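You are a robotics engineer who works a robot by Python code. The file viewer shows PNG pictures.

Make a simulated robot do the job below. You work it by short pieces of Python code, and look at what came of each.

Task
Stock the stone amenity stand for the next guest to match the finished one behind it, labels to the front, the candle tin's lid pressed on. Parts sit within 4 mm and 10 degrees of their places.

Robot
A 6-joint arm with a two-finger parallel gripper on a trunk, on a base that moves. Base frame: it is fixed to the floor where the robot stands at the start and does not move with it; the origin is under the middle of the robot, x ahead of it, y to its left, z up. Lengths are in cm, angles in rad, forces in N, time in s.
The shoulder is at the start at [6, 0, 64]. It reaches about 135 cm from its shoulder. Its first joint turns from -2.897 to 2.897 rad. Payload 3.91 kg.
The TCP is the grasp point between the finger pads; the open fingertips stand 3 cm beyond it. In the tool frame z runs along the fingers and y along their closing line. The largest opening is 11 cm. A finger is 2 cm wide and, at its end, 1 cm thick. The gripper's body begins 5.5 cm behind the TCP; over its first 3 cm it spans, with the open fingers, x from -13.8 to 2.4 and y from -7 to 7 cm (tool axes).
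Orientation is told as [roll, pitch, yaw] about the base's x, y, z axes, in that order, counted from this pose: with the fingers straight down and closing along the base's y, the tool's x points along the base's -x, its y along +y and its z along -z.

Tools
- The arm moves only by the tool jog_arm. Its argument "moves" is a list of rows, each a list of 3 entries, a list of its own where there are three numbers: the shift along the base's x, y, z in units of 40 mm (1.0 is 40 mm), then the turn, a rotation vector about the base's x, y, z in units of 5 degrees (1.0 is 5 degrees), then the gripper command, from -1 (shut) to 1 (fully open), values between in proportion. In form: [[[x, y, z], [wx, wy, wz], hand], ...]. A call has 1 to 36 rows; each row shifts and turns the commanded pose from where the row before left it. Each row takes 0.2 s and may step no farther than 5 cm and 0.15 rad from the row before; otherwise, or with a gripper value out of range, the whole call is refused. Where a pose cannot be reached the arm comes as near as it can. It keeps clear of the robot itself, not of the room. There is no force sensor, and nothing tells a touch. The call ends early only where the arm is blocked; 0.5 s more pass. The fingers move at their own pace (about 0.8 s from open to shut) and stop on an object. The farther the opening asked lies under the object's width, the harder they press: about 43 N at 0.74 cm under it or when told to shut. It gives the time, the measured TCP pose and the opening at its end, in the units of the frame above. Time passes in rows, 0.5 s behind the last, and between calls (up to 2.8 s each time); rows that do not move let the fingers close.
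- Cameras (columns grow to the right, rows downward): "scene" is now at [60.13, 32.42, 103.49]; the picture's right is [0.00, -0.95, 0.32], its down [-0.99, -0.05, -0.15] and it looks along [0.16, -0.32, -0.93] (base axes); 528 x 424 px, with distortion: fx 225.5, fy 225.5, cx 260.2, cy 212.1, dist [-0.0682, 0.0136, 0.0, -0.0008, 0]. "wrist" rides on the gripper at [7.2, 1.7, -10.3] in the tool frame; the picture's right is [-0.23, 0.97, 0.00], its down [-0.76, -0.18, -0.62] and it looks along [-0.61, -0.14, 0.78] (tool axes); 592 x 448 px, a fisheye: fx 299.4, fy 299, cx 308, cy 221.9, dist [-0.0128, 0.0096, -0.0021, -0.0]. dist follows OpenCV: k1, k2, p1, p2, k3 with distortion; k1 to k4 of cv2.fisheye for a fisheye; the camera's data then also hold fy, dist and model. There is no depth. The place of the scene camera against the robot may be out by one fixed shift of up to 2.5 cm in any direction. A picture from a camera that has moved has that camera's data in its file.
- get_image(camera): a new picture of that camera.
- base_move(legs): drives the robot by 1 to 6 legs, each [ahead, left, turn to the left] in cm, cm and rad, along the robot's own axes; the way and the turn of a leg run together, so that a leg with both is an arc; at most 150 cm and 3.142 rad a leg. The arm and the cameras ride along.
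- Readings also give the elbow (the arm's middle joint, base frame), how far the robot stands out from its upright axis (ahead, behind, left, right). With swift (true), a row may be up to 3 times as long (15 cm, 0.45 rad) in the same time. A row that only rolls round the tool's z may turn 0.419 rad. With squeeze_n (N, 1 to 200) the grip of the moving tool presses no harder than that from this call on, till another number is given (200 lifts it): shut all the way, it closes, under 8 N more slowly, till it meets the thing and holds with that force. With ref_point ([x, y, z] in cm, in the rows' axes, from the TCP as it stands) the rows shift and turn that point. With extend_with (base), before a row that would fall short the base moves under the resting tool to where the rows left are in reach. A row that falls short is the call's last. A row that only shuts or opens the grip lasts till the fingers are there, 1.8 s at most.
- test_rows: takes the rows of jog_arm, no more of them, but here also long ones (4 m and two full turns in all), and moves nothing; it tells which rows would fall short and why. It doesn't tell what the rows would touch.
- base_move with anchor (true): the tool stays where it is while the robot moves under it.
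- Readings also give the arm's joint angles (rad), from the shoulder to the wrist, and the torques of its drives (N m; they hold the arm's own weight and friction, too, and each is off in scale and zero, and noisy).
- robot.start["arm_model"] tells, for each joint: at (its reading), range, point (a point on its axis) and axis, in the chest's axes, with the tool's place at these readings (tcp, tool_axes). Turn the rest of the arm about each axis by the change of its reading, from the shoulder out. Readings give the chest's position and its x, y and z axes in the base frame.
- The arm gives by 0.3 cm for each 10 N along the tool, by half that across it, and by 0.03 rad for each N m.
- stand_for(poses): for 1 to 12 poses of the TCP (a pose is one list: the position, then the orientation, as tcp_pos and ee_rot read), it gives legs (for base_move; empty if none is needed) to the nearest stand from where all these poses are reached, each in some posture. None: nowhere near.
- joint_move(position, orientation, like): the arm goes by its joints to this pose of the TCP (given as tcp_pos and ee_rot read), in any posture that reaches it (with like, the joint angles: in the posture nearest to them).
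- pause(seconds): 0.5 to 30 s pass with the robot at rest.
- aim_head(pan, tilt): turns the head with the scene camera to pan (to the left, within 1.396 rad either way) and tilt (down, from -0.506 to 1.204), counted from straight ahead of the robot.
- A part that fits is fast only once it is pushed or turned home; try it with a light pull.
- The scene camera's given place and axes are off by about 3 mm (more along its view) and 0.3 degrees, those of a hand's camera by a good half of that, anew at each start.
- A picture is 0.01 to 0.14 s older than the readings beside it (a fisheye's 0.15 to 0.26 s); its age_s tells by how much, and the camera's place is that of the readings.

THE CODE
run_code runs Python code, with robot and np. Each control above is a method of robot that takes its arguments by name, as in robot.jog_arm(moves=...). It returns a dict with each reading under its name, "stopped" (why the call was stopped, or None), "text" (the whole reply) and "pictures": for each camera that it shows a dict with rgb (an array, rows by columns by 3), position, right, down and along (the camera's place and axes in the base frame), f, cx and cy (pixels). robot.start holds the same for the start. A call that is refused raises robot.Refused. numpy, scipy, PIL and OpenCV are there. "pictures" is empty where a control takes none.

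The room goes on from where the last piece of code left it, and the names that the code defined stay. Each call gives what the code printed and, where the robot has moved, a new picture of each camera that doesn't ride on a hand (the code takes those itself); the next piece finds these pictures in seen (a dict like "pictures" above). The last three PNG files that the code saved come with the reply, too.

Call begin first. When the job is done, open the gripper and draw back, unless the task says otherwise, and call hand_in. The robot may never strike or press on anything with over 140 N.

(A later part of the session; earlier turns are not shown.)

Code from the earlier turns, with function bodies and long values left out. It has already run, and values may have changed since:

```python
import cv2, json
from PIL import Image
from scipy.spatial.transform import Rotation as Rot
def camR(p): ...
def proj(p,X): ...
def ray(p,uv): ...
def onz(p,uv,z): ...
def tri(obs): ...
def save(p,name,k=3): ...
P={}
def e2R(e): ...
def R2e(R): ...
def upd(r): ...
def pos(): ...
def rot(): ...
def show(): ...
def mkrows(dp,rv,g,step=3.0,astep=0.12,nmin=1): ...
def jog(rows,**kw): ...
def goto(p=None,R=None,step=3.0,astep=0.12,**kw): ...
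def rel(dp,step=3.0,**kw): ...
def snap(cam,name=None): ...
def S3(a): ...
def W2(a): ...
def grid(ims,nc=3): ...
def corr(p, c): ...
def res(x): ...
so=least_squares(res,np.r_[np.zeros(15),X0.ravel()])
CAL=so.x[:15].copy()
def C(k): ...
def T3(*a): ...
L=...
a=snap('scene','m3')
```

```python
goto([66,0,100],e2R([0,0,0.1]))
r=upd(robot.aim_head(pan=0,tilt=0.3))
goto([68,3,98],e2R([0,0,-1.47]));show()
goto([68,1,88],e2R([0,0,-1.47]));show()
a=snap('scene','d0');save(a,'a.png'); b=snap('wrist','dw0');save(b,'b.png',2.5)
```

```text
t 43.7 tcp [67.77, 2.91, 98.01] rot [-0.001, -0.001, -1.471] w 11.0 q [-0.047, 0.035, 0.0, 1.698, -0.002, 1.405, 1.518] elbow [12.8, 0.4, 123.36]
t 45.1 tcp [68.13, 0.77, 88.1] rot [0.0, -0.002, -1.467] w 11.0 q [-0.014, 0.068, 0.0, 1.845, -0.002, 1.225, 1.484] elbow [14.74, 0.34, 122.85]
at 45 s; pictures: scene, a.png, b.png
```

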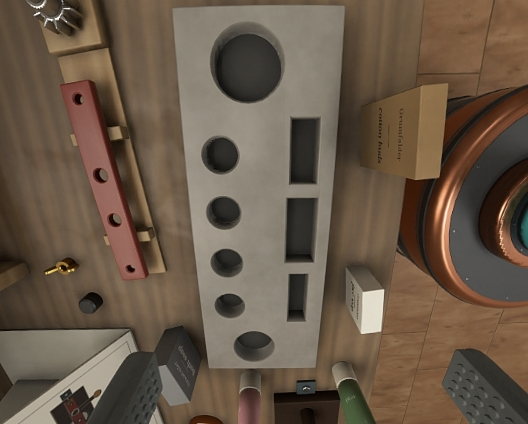

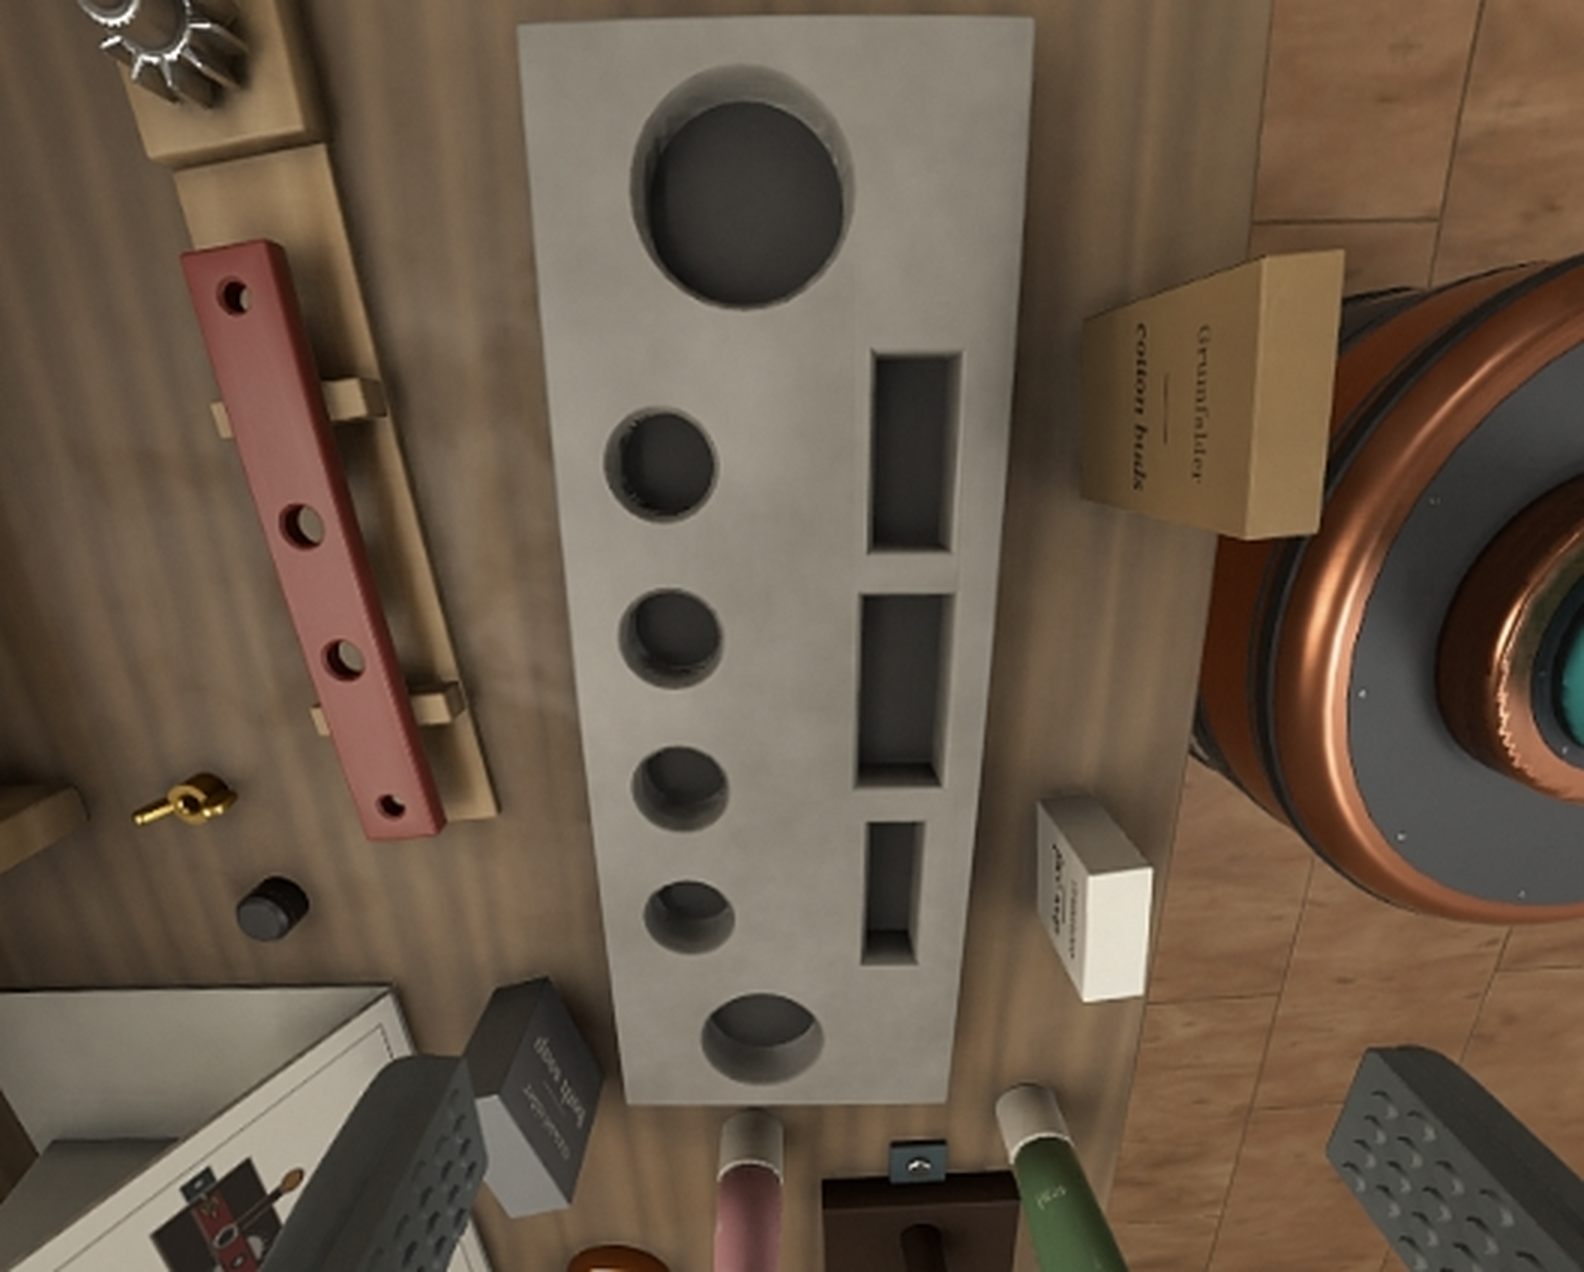

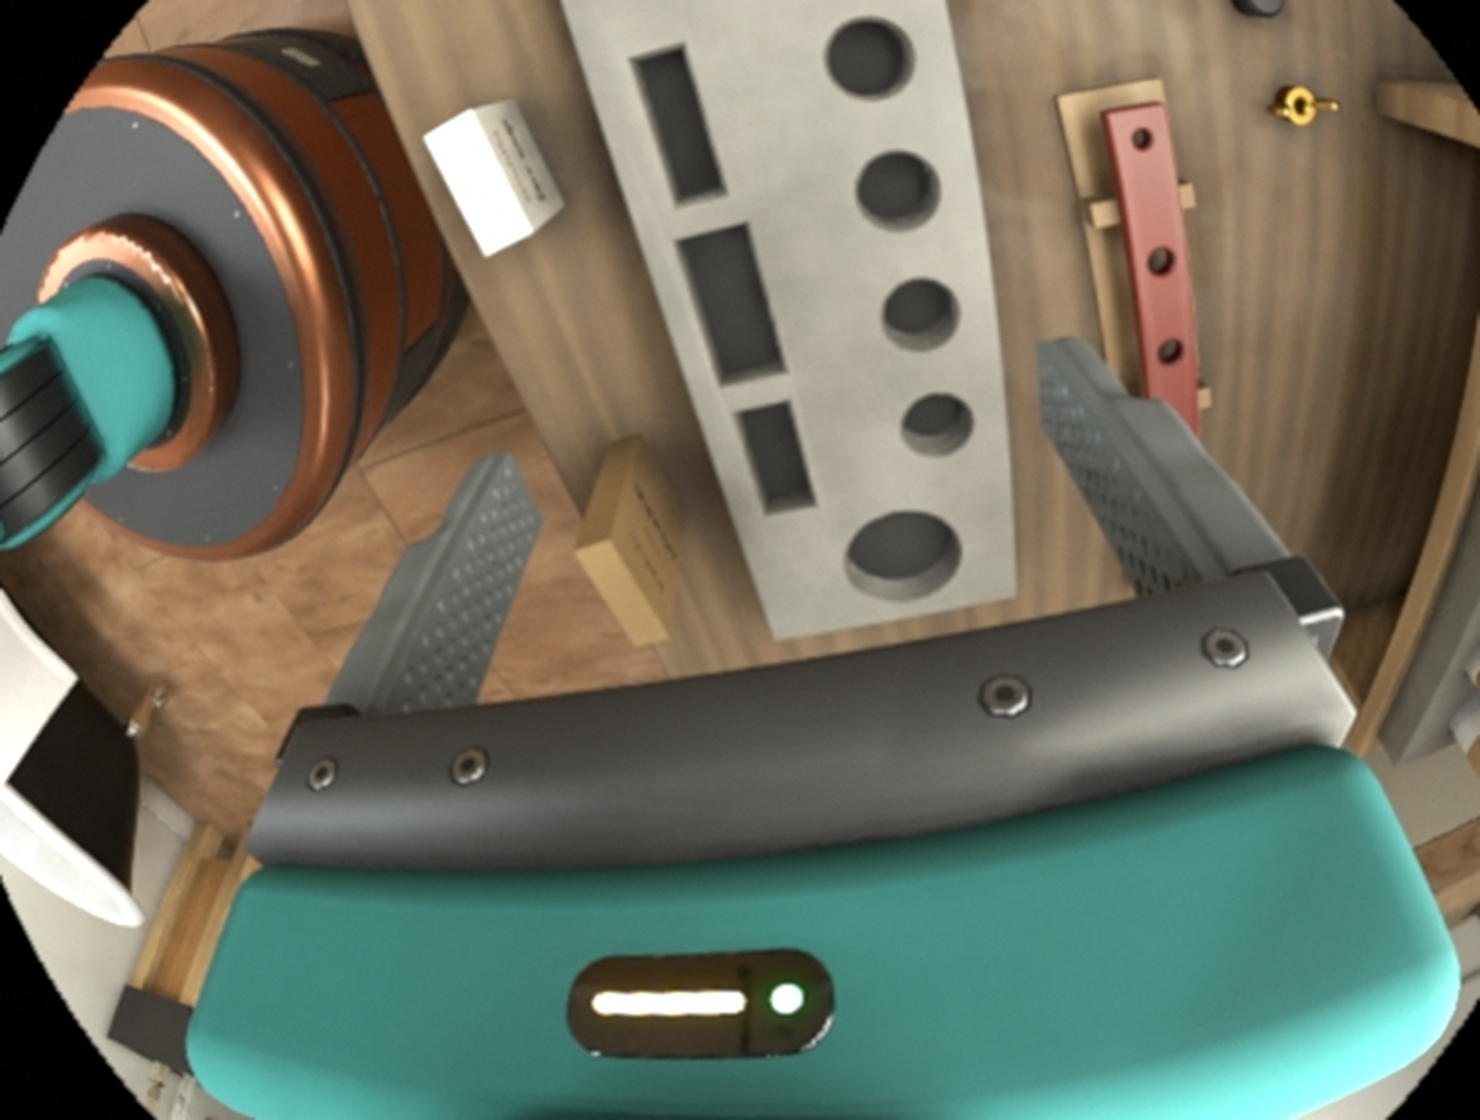

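```python
d0=C('d0')
pts={'corn':[(518,25),(1034,18),(946,1103),(628,1103)],'sW':[(870,350),(964,351),(952,553),(867,552)],'sG':[(859,593),(955,593),(942,787),(854,787)],'sK':[(865,821),(924,821),(916,964),(861,964)]}
Q={k:onz(d0,S3(v),73.4) for k,v in pts.items()}
cen=Q['corn'].mean(0); v=(Q['corn'][3]+Q['corn'][2]-Q['corn'][0]-Q['corn'][1]); th=np.arctan2(-v[0],v[1]); print(cen,np.degrees(th))
def Rz(t): return Rot.from_rotvec([0,0,t]).as_matrix()
for k,v in Q.items(): print(k,((v-cen)@Rz(th))[:,:2].ravel())
print(((so.x[15:].reshape(-1,3)-cen)@Rz(th)))
for i,(pp,yaw) in enumerate([([68,-7,88],-1.47),([68,6,91],-1.47),([64,0,90],-0.7),([62,0,88],0.1),([66,-2,90],0.9),([68,-6,90],1.67),([68,2,92],1.67)]):
    goto(pp,e2R([0,0,yaw]));show()
    snap('scene','d%d'%(i+1));snap('wrist','dw%d'%(i+1))
save(grid([P['d%d'%i]['rgb'] for i in range(1,8)],4),'a.png',0.9);save(grid([P['dw%d'%i]['rgb'] for i in range(1,8)],4),'b.png',0.8)
```

```text
[69.71  0.5  73.4 ] 6.397314033920868
corn [  5.76 -16.26  -5.76 -16.31  -5.89  16.39   5.89  16.19]
sW [-2.21 -9.23 -4.54 -9.21 -4.53 -4.16 -2.25 -4.2 ]
sG [-2.07 -3.08 -4.68 -3.06 -4.72  2.91 -2.07  2.87]
sK [-2.44  4.05 -4.25  4.09 -4.34  9.67 -2.5   9.62]
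[[  0.91  12.4   -0.11]
 [  3.11   7.18   0.03]
 [  3.11   2.57  -0.06]
 [  3.05  -2.03   0.13]
 [  2.95  -6.57   0.36]
 [  0.9  -12.85  -0.07]]
t 46.1 tcp [67.93, -6.97, 87.92] rot [0.0, 0.003, -1.469] w 11.0 q [0.113, 0.073, 0.0, 1.841, 0.002, 1.223, 1.354] elbow [14.83, -0.98, 122.31]
t 47.5 tcp [68.02, 6.09, 91.08] rot [0.0, -0.006, -1.469] w 11.0 q [-0.099, 0.059, 0.0, 1.799, -0.005, 1.279, 1.571] elbow [14.22, 1.05, 123.08]
t 49.4 tcp [64.03, 0.05, 89.84] rot [-0.003, 0.004, -0.703] w 11.0 q [-0.002, -0.003, 0.0, 1.892, 0.0, 1.255, 0.705] elbow [10.35, -0.21, 123.24]
t 51.1 tcp [62.11, -0.05, 88.26] rot [0.001, 0.003, 0.102] w 11.0 q [0.002, -0.03, 0.0, 1.951, 0.002, 1.22, -0.103] elbow [8.98, -0.06, 123.26]
t 53.0 tcp [66.05, -2.03, 89.92] rot [0.003, -0.006, 0.898] w 11.0 q [0.037, 0.028, 0.0, 1.857, 0.007, 1.255, -0.935] elbow [12.28, -0.29, 123.14]
t 55.0 tcp [67.92, -6.0, 89.98] rot [0.001, 0.0, 1.662] w 11.0 q [0.098, 0.061, 0.0, 1.817, 0.0, 1.264, -1.761] elbow [14.53, -0.73, 122.9]
t 56.2 tcp [67.99, 1.86, 91.94] rot [0.002, 0.001, 1.671] w 11.0 q [-0.031, 0.054, 0.0, 1.789, -0.002, 1.3, -1.641] elbow [13.55, 0.21, 123.08]
at 56 s; pictures: scene, a.png, b.png
```

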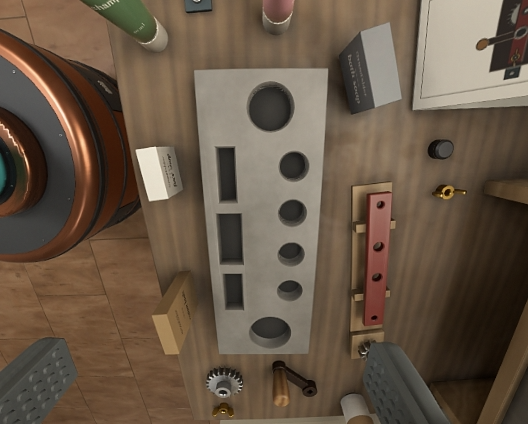

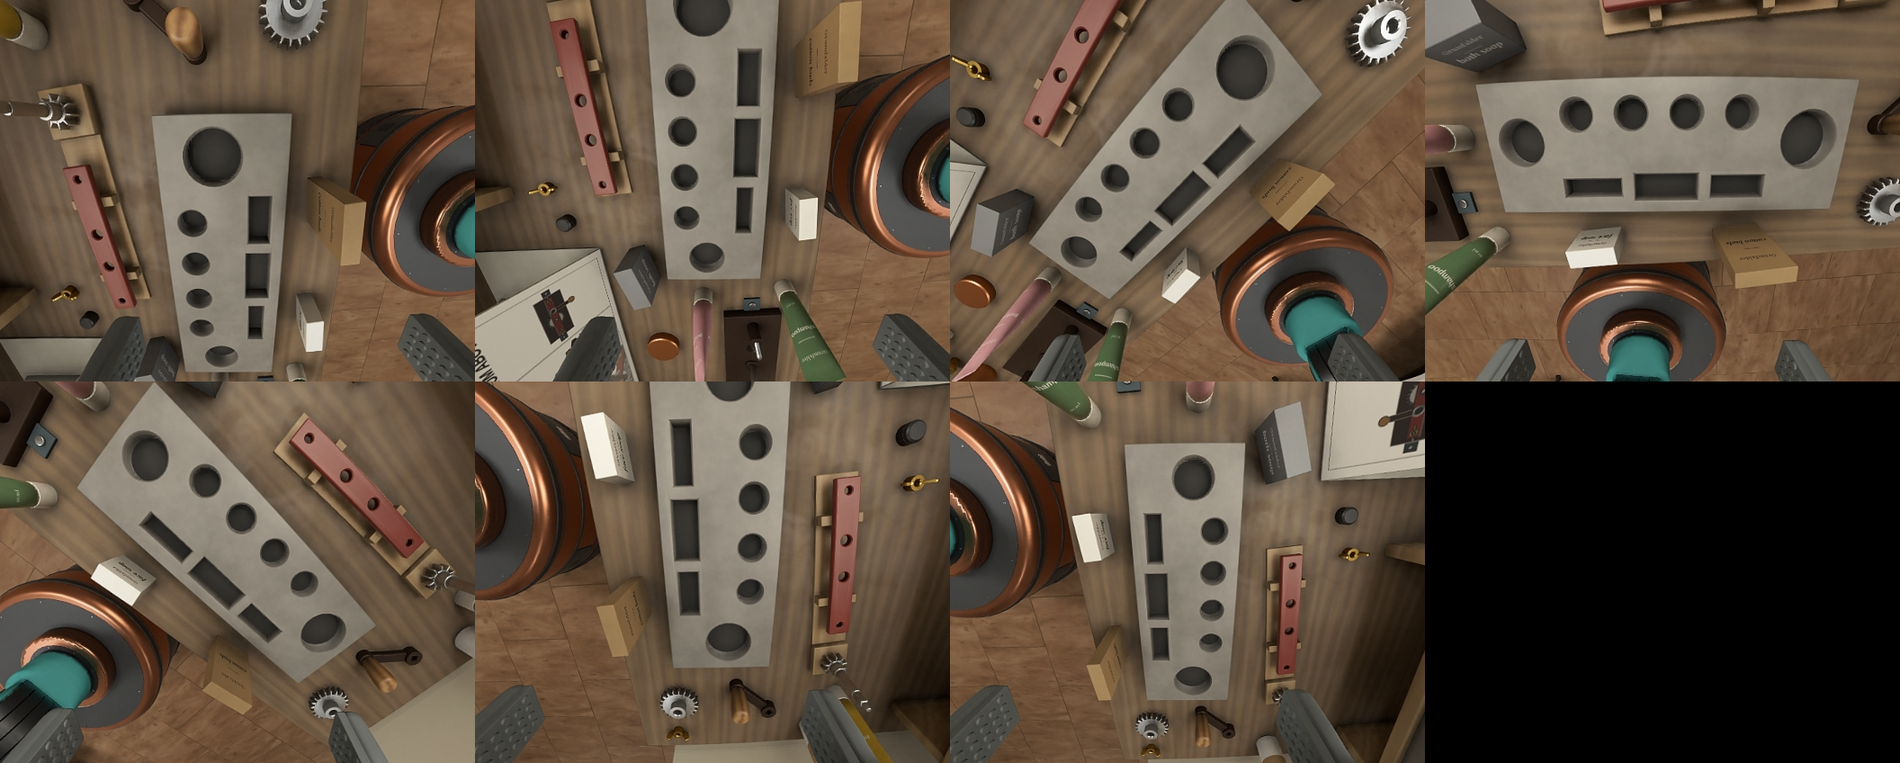

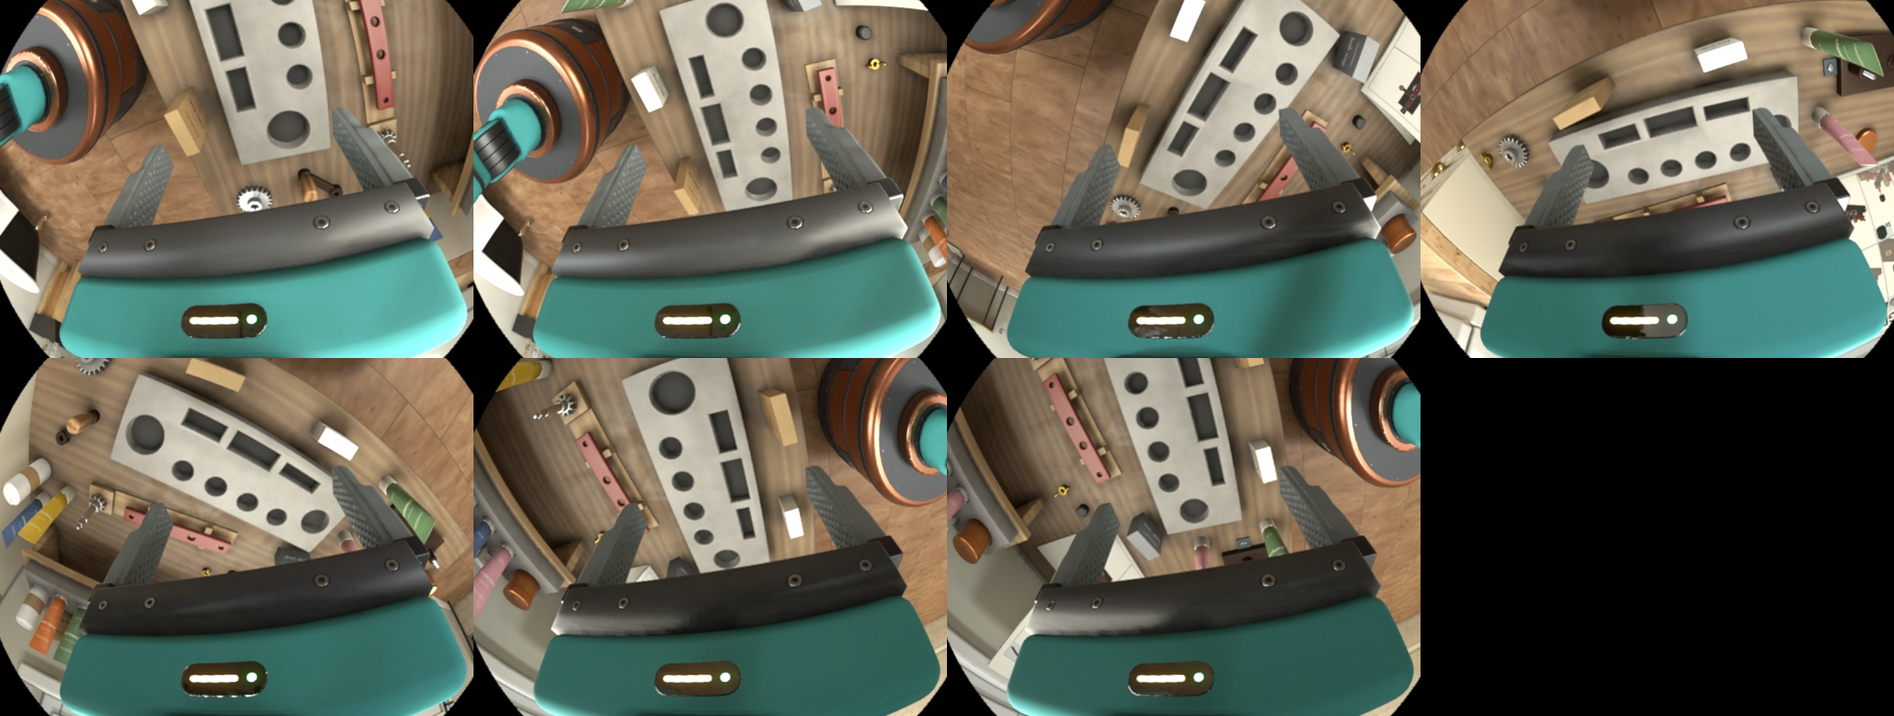

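```python
from scipy.ndimage import map_coordinates, gaussian_filter
# stand params: cx,cy,th,z, hx,hy, 6x(X,Y,r), 3x(X,Y,hx,hy)
G0=np.array([69.71,0.5,np.radians(6.4),73.4,5.82,16.3, 0.9,12.5,1.95, 3.05,7.2,1.3, 3.05,2.6,1.3, 3.05,-2.0,1.3, 3.05,-6.6,1.3, 0.9,-12.7,2.3,
  -3.38,6.85,0.91,2.78, -3.38,-0.1,1.31,2.98, -3.38,-6.7,1.15,2.52])
def rectpts(X,Y,a,b,na,nb,sg):
    p=[];n=[]
    for s in (1,-1):
        for t in np.linspace(-1,1,nb+2)[1:-1]: p.append((X+s*a,Y+t*b));n.append((sg*s,0))
        for t in np.linspace(-1,1,na+2)[1:-1]: p.append((X+t*a,Y+s*b));n.append((0,sg*s))
    return p,n
def standpts(G):
    p,n=rectpts(0,0,G[4],G[5],8,20,1)
    for i in range(6):
        X,Y,rr=G[6+3*i:9+3*i]
        for t in np.linspace(0,2*np.pi,20,endpoint=False): p.append((X+rr*np.cos(t),Y+rr*np.sin(t)));n.append((-np.cos(t),-np.sin(t)))
    for i in range(3):
        a,b=rectpts(*G[24+4*i:28+4*i],3,7,-1);p+=a;n+=b
    p=np.c_[np.array(p),np.zeros(len(p))]@Rz(G[2]).T+np.array([G[0],G[1],G[3]]); n=np.c_[np.array(n),np.zeros(len(n))]@Rz(G[2]).T
    return p,n
def gray(p):
    if 'gray' not in p: p['gray']=p['rgb'].astype(float).mean(2)
    return p['gray']
def imnormal(c,X,N):
    T=np.cross(N,[0,0,1.]); u=proj(c,X); t=proj(c,X+0.01*T)-u; nn=proj(c,X+0.01*N)-u
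    m=np.c_[-t[:,1],t[:,0]]; m/=np.linalg.norm(m,axis=1,keepdims=True); m*=np.sign((m*nn).sum(1))[:,None]
    return u,m
def edges(im,u,m,w=2.0,sign=-1,thr=4):
    s=np.arange(-w-1,w+1.01,0.25); t=np.c_[m[:,1],-m[:,0]]; v=0
    for o in (-1,0,1):
        q=u[:,None,:]+m[:,None,:]*s[None,:,None]+o*t[:,None,:]
        v=v+map_coordinates(im,[q[...,1],q[...,0]],order=3,mode='nearest')/3
    g=(v[:,4:]-v[:,:-4]); g=g*sign if sign else np.abs(g); ss=s[2:-2]
    i=np.argmax(g[:,1:-1],1)+1; k=np.arange(len(u)); a,b,c=g[k,i-1],g[k,i],g[k,i+1]
    den=a-2*b+c; off=np.where(den<-1e-6,0.5*(a-c)/np.minimum(den,-1e-6),0)
    d=ss[i]+0.25*np.clip(off,-1,1); ok=(b>thr)&(b>=a)&(b>=c)
    return u+m*d[:,None],ok,b
def mkmask(polys,shape):
    m=np.ones(shape,np.uint8)
    for q in polys: cv2.fillPoly(m,[np.int32(q)],0)
    return m
WM=mkmask([np.array([(0,700),(290,690),(400,530),(485,440),(520,445),(555,520),(495,690),(1120,585),(1025,420),(1025,325),(1095,325),(1290,550),(1480,560),(1480,1120),(0,1120)])/2.5],(448,592))
SM=mkmask([np.array([(250,1272),(380,1045),(480,1040),(500,1170),(470,1272)])/3,np.array([(1315,1160),(1360,1035),(1440,1035),(1584,1170),(1584,1272),(1400,1272)])/3],(424,528))
def vis(c,u,mask=None):
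    h,w=c['rgb'].shape[:2]; ok=(u[:,0]>5)&(u[:,0]<w-6)&(u[:,1]>5)&(u[:,1]<h-6)
    if mask is None: mask=WM if c['model']=='fisheye' else SM
    ui=np.clip(np.int32(u),0,[w-1,h-1]); ok&=mask[ui[:,1],ui[:,0]]>0
    return ok
def posecorr(c,e):
    # rigid error of the hand pose about the TCP
    q=dict(c);Re=Rot.from_rotvec(e[3:]).as_matrix()
    q['position']=c['tcp']+e[:3]+Re@(c['position']-c['tcp'])
    q['right'],q['down'],q['along']=(Re@camR(c)).T
    q['tcp']=c['tcp']+e[:3];q['R']=Re@c['R']
    return q
def draw(c,X,k=3,col=(255,0,0),im=None,rad=1):
    if im is None: im=np.array(Image.fromarray(c['rgb']).resize((int(c['rgb'].shape[1]*k),int(c['rgb'].shape[0]*k)),Image.LANCZOS))
    for u in proj(c,X):
        if np.all(np.abs(u)<5000): cv2.circle(im,tuple(np.int32(np.round(((u+.5)*k-.5)*4))),rad*4,col,-1,cv2.LINE_AA,2)
    return im
pairs=[('d%d'%i,'dw%d'%i) for i in range(8)]+[('c%d'%i,'cw%d'%i) for i in range(5)]
G=G0.copy();E=np.zeros((len(pairs),6));HE=np.zeros(3)
def cam(i,j,cal,E,HE):
    c=posecorr(corr(P[pairs[i][j]],cal),E[i])
    if j==0 and i>=8:
        c['right'],c['down'],c['along']=(camR(c)@Rot.from_rotvec(HE).as_matrix()).T
    return c
cal=CAL.copy()
from scipy.sparse import lil_matrix
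import time
for it,w in enumerate([4,3,2,1.5]):
    t0=time.time()
    X,N=standpts(G);M=[]
    for i in range(len(pairs)):
        for j in (0,1):
            c=cam(i,j,cal,E,HE);u,m=imnormal(c,X,N);q,ok,b=edges(gray(P[pairs[i][j]]),u,m,w,thr=6);ok&=vis(c,u)
            M.append((i,j,ok,q[ok],m[ok]))
    def res(x):
        g=x[:36];ca=x[36:51];he=x[51:54];e=x[54:].reshape(-1,6);X,_=standpts(g)
        o=[((proj(cam(i,j,ca,e,he),X[ok])-q)*m).sum(1)/0.5 for i,j,ok,q,m in M]
        return np.concatenate(o+[ca/np.array([2]*6+[.006]*3+[.18]*3+[.003]*3),he/.004,(e/np.array([.08]*3+[.002]*3)).ravel()])
    x0=np.r_[G,cal,HE,E.ravel()]
    x=x0.copy();nm=sum(len(a[3]) for a in M)
    for k in range(3):
        f=res(x);J=np.stack([(res(x+1e-5*np.eye(len(x))[a])-f)/1e-5 for a in range(len(x))],1) if k==0 else J
        wt=np.ones(len(f));wt[:nm]=1/np.sqrt(1+(f[:nm]/(w/2))**2)
        x=x-np.linalg.lstsq(J*wt[:,None],f*wt,rcond=None)[0]
    G=x[:36];cal=x[36:51];HE=x[51:54];E=x[54:].reshape(-1,6)
    print(it,nm,np.median(np.abs(res(x)[:nm]))*0.5,time.time()-t0)
np.set_printoptions(precision=3)
print(G[:6],np.degrees(G[2]));print(G[6:24].reshape(-1,3));print(G[24:].reshape(-1,4));print(cal.reshape(-1,3),HE);print(E)
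X,N=standpts(G)
Image.fromarray(draw(cam(0,0,cal,E,HE),X)).save('a.png');Image.fromarray(draw(cam(0,1,cal,E,HE),X,2.5)).save('b.png')
```

```text
0 5405 0.2607308590891805 3.6085433959960938
1 5660 0.24917140320629075 2.896439790725708
2 5601 0.2311055579447558 2.9565634727478027
3 5501 0.21944530065428747 3.0133790969848633
[69.864  0.111  0.113 73.563  5.731 15.874] 6.461158036732108
[[  0.827  12.772   2.067]
 [  3.02    7.587   1.401]
 [  3.019   2.995   1.401]
 [  3.022  -1.594   1.395]
 [  3.032  -6.183   1.396]
 [  0.849 -12.36    2.534]]
[[-3.332  6.807  0.878  2.664]
 [-3.345  0.087  1.276  2.879]
 [-3.326 -6.372  1.085  2.448]]
[[-0.379  0.034 -3.763]
 [ 1.616  0.123 -2.042]
 [-0.002 -0.001 -0.003]
 [-0.087 -0.055  0.035]
 [-0.    -0.     0.002]] [-0.004 -0.001  0.006]
[[-0.004 -0.008 -0.113  0.003  0.001 -0.003]
 [ 0.028  0.039 -0.016  0.     0.002 -0.001]
 [ 0.029 -0.106  0.101 -0.003 -0.     0.   ]
 [ 0.014  0.001 -0.019  0.001 -0.    -0.004]
 [ 0.045  0.002 -0.004  0.003  0.001 -0.004]
 [ 0.023 -0.009 -0.008  0.005  0.001 -0.006]
 [-0.047  0.048  0.02   0.001  0.     0.001]
 [-0.013 -0.001 -0.073 -0.001  0.001 -0.   ]
 [-0.021  0.022 -0.036 -0.001  0.     0.003]
 [-0.064  0.023  0.004 -0.001  0.001  0.004]
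 [-0.017  0.049  0.038 -0.001  0.001  0.004]
 [ 0.032  0.003  0.062  0.002 -0.     0.002]
 [-0.006 -0.063  0.046 -0.001 -0.     0.004]]
at 56 s; pictures: a.png, b.png
```

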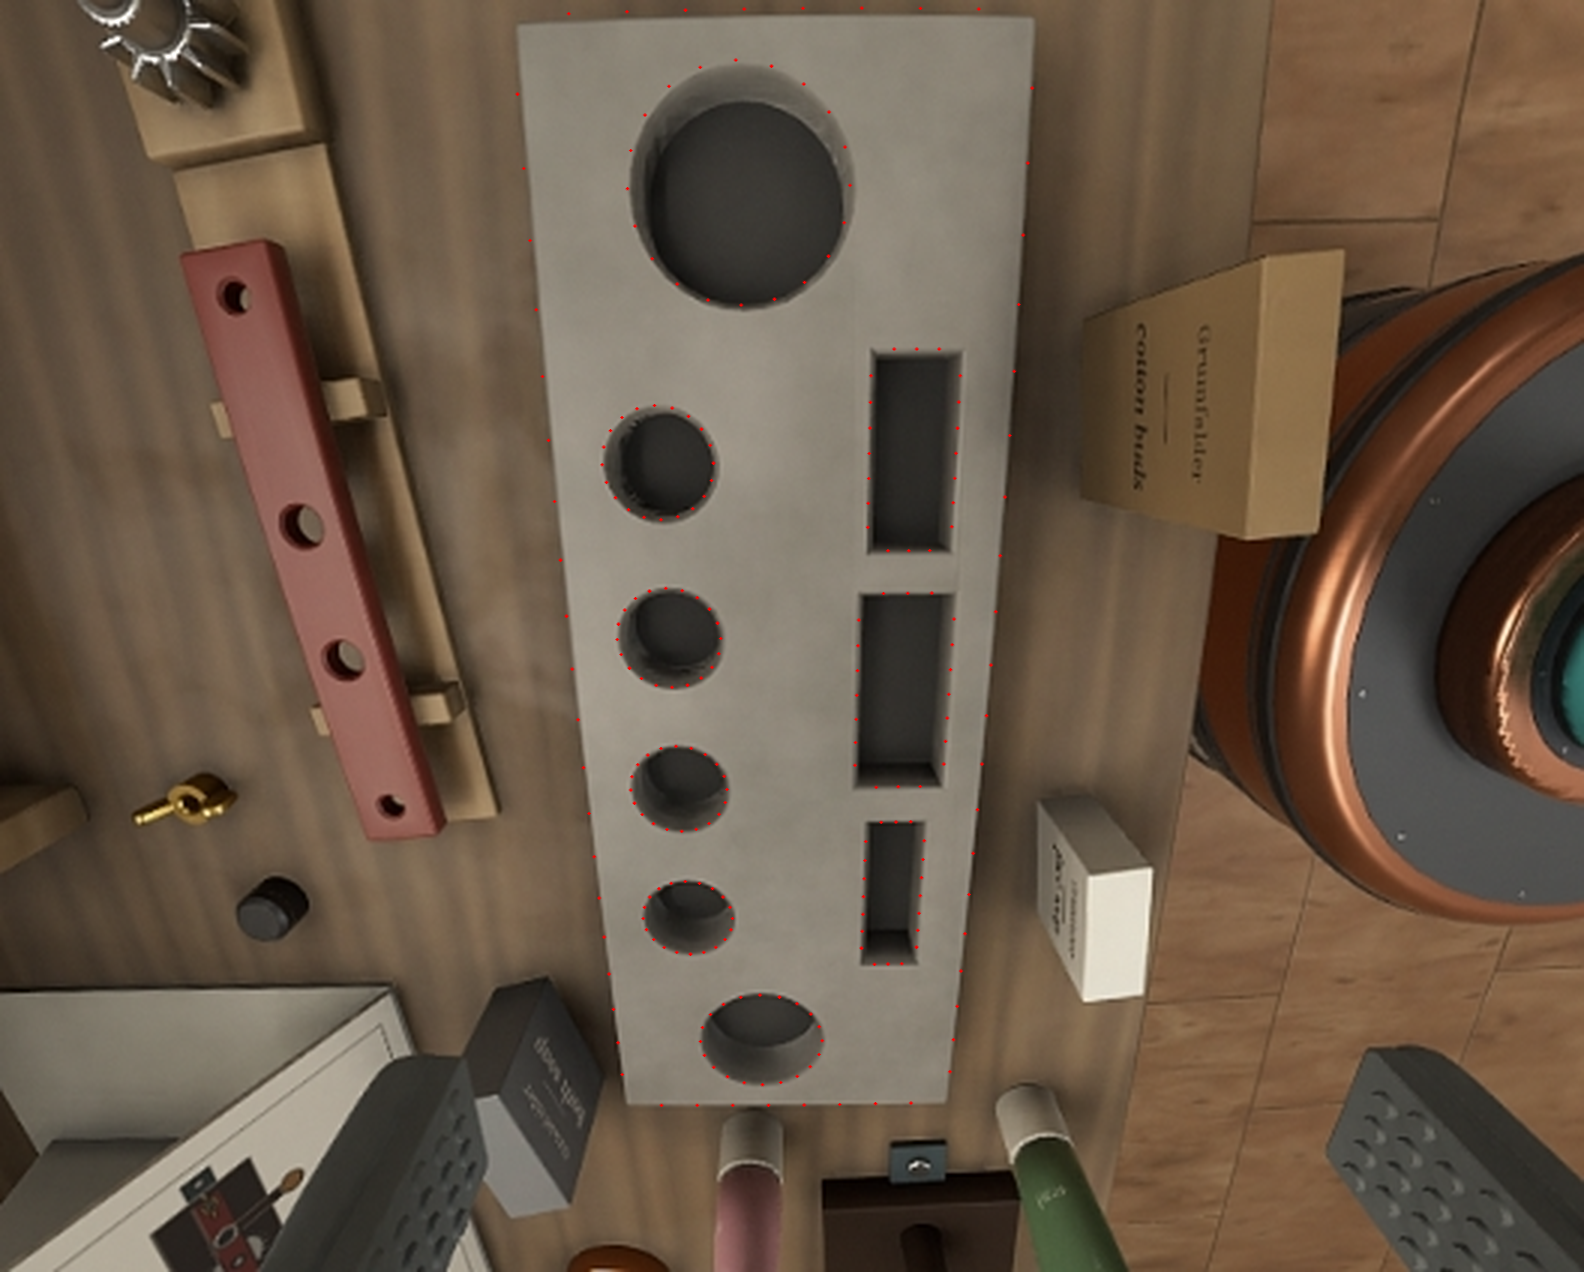

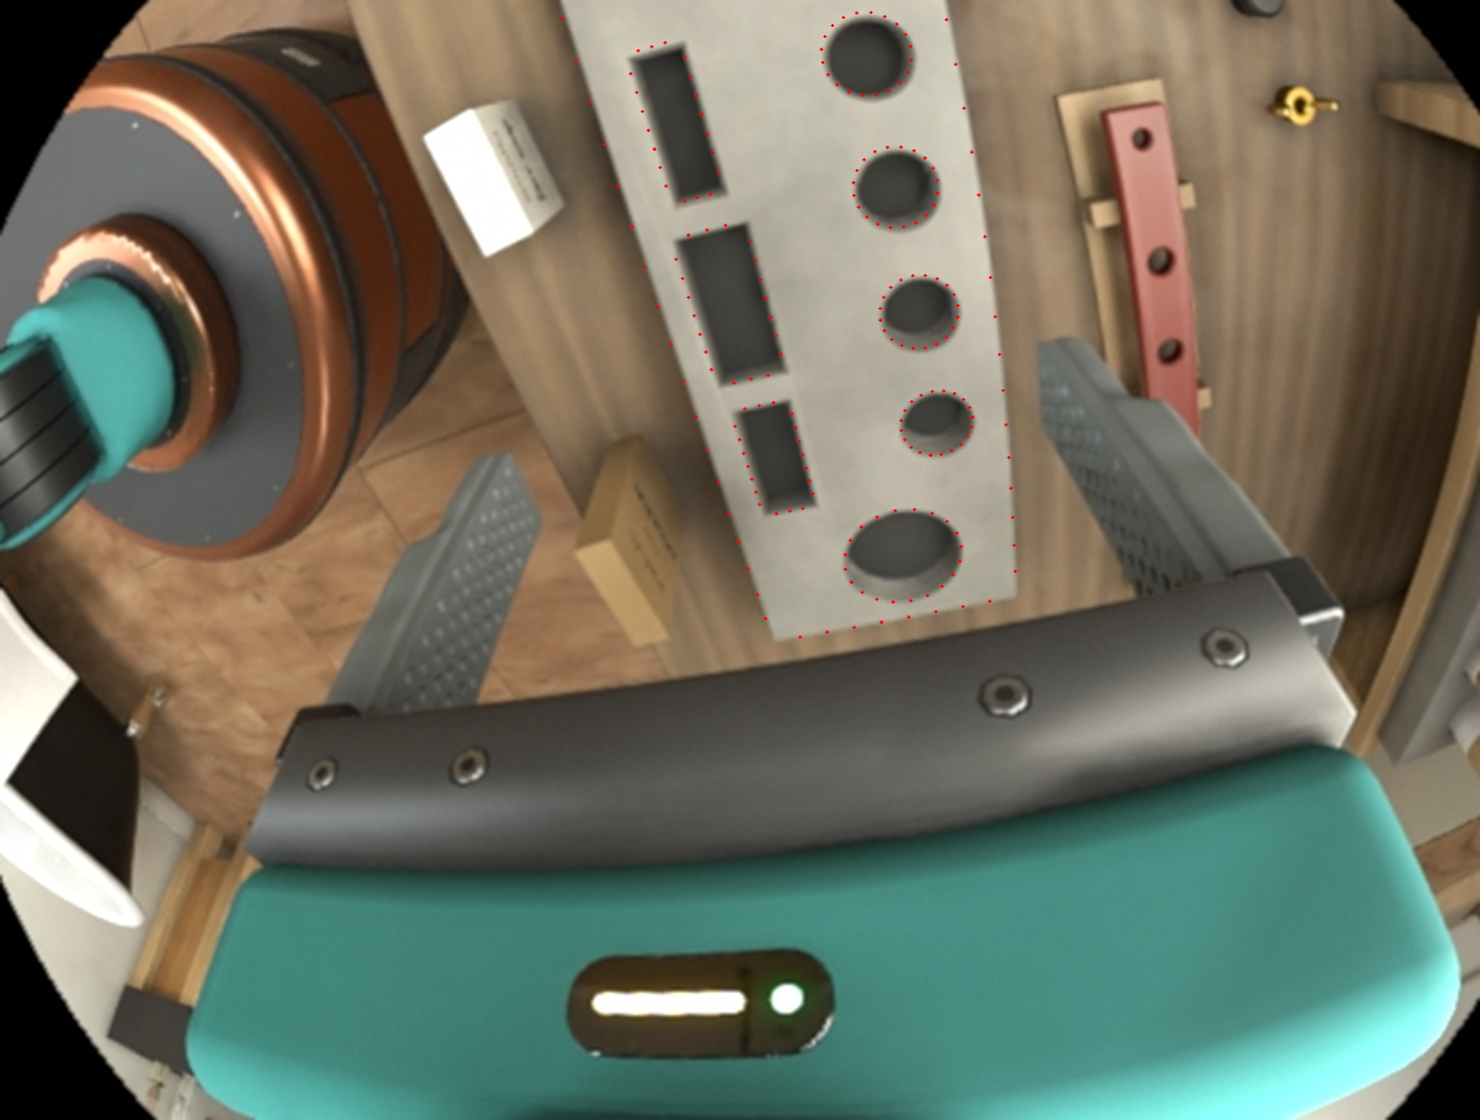

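```python
def corr(p,c):
    q=dict(p); Rc=camR(p)
    if p['model']=='fisheye':
        q['position']=p['position']+p['R']@c[9:12]; Rc=Rc@Rot.from_rotvec(c[12:15]).as_matrix(); k=c[21:27]
    else:
        q['position']=p['position']+p['R']@c[0:3]+c[3:6]; Rc=Rc@Rot.from_rotvec(c[6:9]).as_matrix(); k=c[15:21]
    if len(c)>15:
        q['f']=p['f']*(1+k[0]);q['fy']=p['fy']*(1+k[0]+k[1]);q['cx']=p['cx']+100*k[2];q['cy']=p['cy']+100*k[3]
        d=np.array(p['dist'],float);d[0]+=k[4];d[1]+=k[5];q['dist']=d
    q['right'],q['down'],q['along']=Rc.T
    return q
NC=27
PRI=np.array([.3,.3,.5]+[2]*3+[.006]*3+[.18]*3+[.003]*3+[.01,.002,.03,.03,.02,.01]*2)
cal=np.r_[cal[:15],np.zeros(12)];cal[2]=-0.3;cal[5]=1.4
def bundle(ws,PRI=PRI):
  global G,cal,HE,E,M
  for it,w in enumerate(ws):
    X,N=standpts(G);M=[]
    for i in range(len(pairs)):
        for j in (0,1):
            c=cam(i,j,cal,E,HE);u,m=imnormal(c,X,N);q,ok,b=edges(gray(P[pairs[i][j]]),u,m,w,thr=6);ok&=vis(c,u)
            M.append((i,j,ok,q[ok],m[ok]))
    def res(x):
        g=x[:36];ca=x[36:36+NC];he=x[36+NC:39+NC];e=x[39+NC:].reshape(-1,6);X,_=standpts(g)
        o=[((proj(cam(i,j,ca,e,he),X[ok])-q)*m).sum(1)/1.0 for i,j,ok,q,m in M]
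        return np.concatenate(o+[ca/PRI,he/.004,(e/np.array([.06]*3+[.002]*3)).ravel()])
    x=np.r_[G,cal,HE,E.ravel()];nm=sum(len(a[3]) for a in M)
    for k in range(4):
        f=res(x);J=np.stack([(res(x+1e-5*np.eye(len(x))[a])-f)/1e-5 for a in range(len(x))],1) if k==0 else J
        wt=np.ones(len(f));wt[:nm]=1/np.sqrt(1+(f[:nm]/(w/4))**2)
        x=x-np.linalg.lstsq(J*wt[:,None],f*wt,rcond=None)[0]
    G=x[:36];cal=x[36:36+NC];HE=x[36+NC:39+NC];E=x[39+NC:].reshape(-1,6)
    print(it,nm,np.median(np.abs(res(x)[:nm])))
  print(G[:6],np.degrees(G[2]));print(G[6:24].reshape(-1,3));print(G[24:].reshape(-1,4));print(cal.reshape(-1,3),HE);print(E)
bundle([4,4,3,2,1.5])
X,N=standpts(G)
Image.fromarray(draw(cam(0,0,cal,E,HE),X)).save('a.png');Image.fromarray(draw(cam(0,1,cal,E,HE),X,2.5)).save('b.png')
```

```text
0 5668 0.25313004976042475
1 5671 0.25515164481502706
2 5658 0.24635915723609764
3 5567 0.22801342513755393
4 5462 0.21514429705983482
[69.898  0.09   0.113 73.441  5.744 15.909] 6.464500805254389
[[  0.827  12.802   2.072]
 [  3.028   7.61    1.404]
 [  3.025   3.008   1.406]
 [  3.03   -1.591   1.401]
 [  3.039  -6.191   1.402]
 [  0.846 -12.386   2.545]]
[[-3.342  6.826  0.88   2.666]
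 [-3.356  0.101  1.276  2.883]
 [-3.337 -6.378  1.087  2.456]]
[[-0.413  0.09  -0.245]
 [ 1.633  0.122  1.148]
 [ 0.001 -0.003 -0.001]
 [ 0.029 -0.025  0.04 ]
 [-0.001 -0.001 -0.   ]
 [-0.01   0.    -0.01 ]
 [-0.016  0.001 -0.001]
 [ 0.002  0.001 -0.002]
 [-0.004 -0.     0.002]] [-0.001 -0.001  0.001]
[[-0.028  0.052 -0.099  0.001  0.001 -0.001]
 [ 0.001  0.012  0.01  -0.     0.    -0.   ]
 [ 0.031 -0.09   0.098 -0.002 -0.001  0.   ]
 [ 0.015 -0.003  0.004  0.    -0.    -0.001]
 [ 0.028 -0.004  0.027  0.001 -0.    -0.002]
 [ 0.014 -0.004  0.003  0.002  0.    -0.002]
 [-0.024  0.03   0.026  0.001  0.     0.001]
 [-0.003 -0.014 -0.069 -0.001  0.001  0.   ]
 [-0.005  0.013 -0.04  -0.     0.001  0.001]
 [-0.027  0.007 -0.025 -0.     0.001  0.001]
 [ 0.005  0.025  0.008  0.    -0.     0.001]
 [ 0.007  0.003  0.032  0.001 -0.     0.   ]
 [-0.013 -0.027  0.024 -0.001 -0.     0.001]]
at 56 s; pictures: a.png, b.png
```

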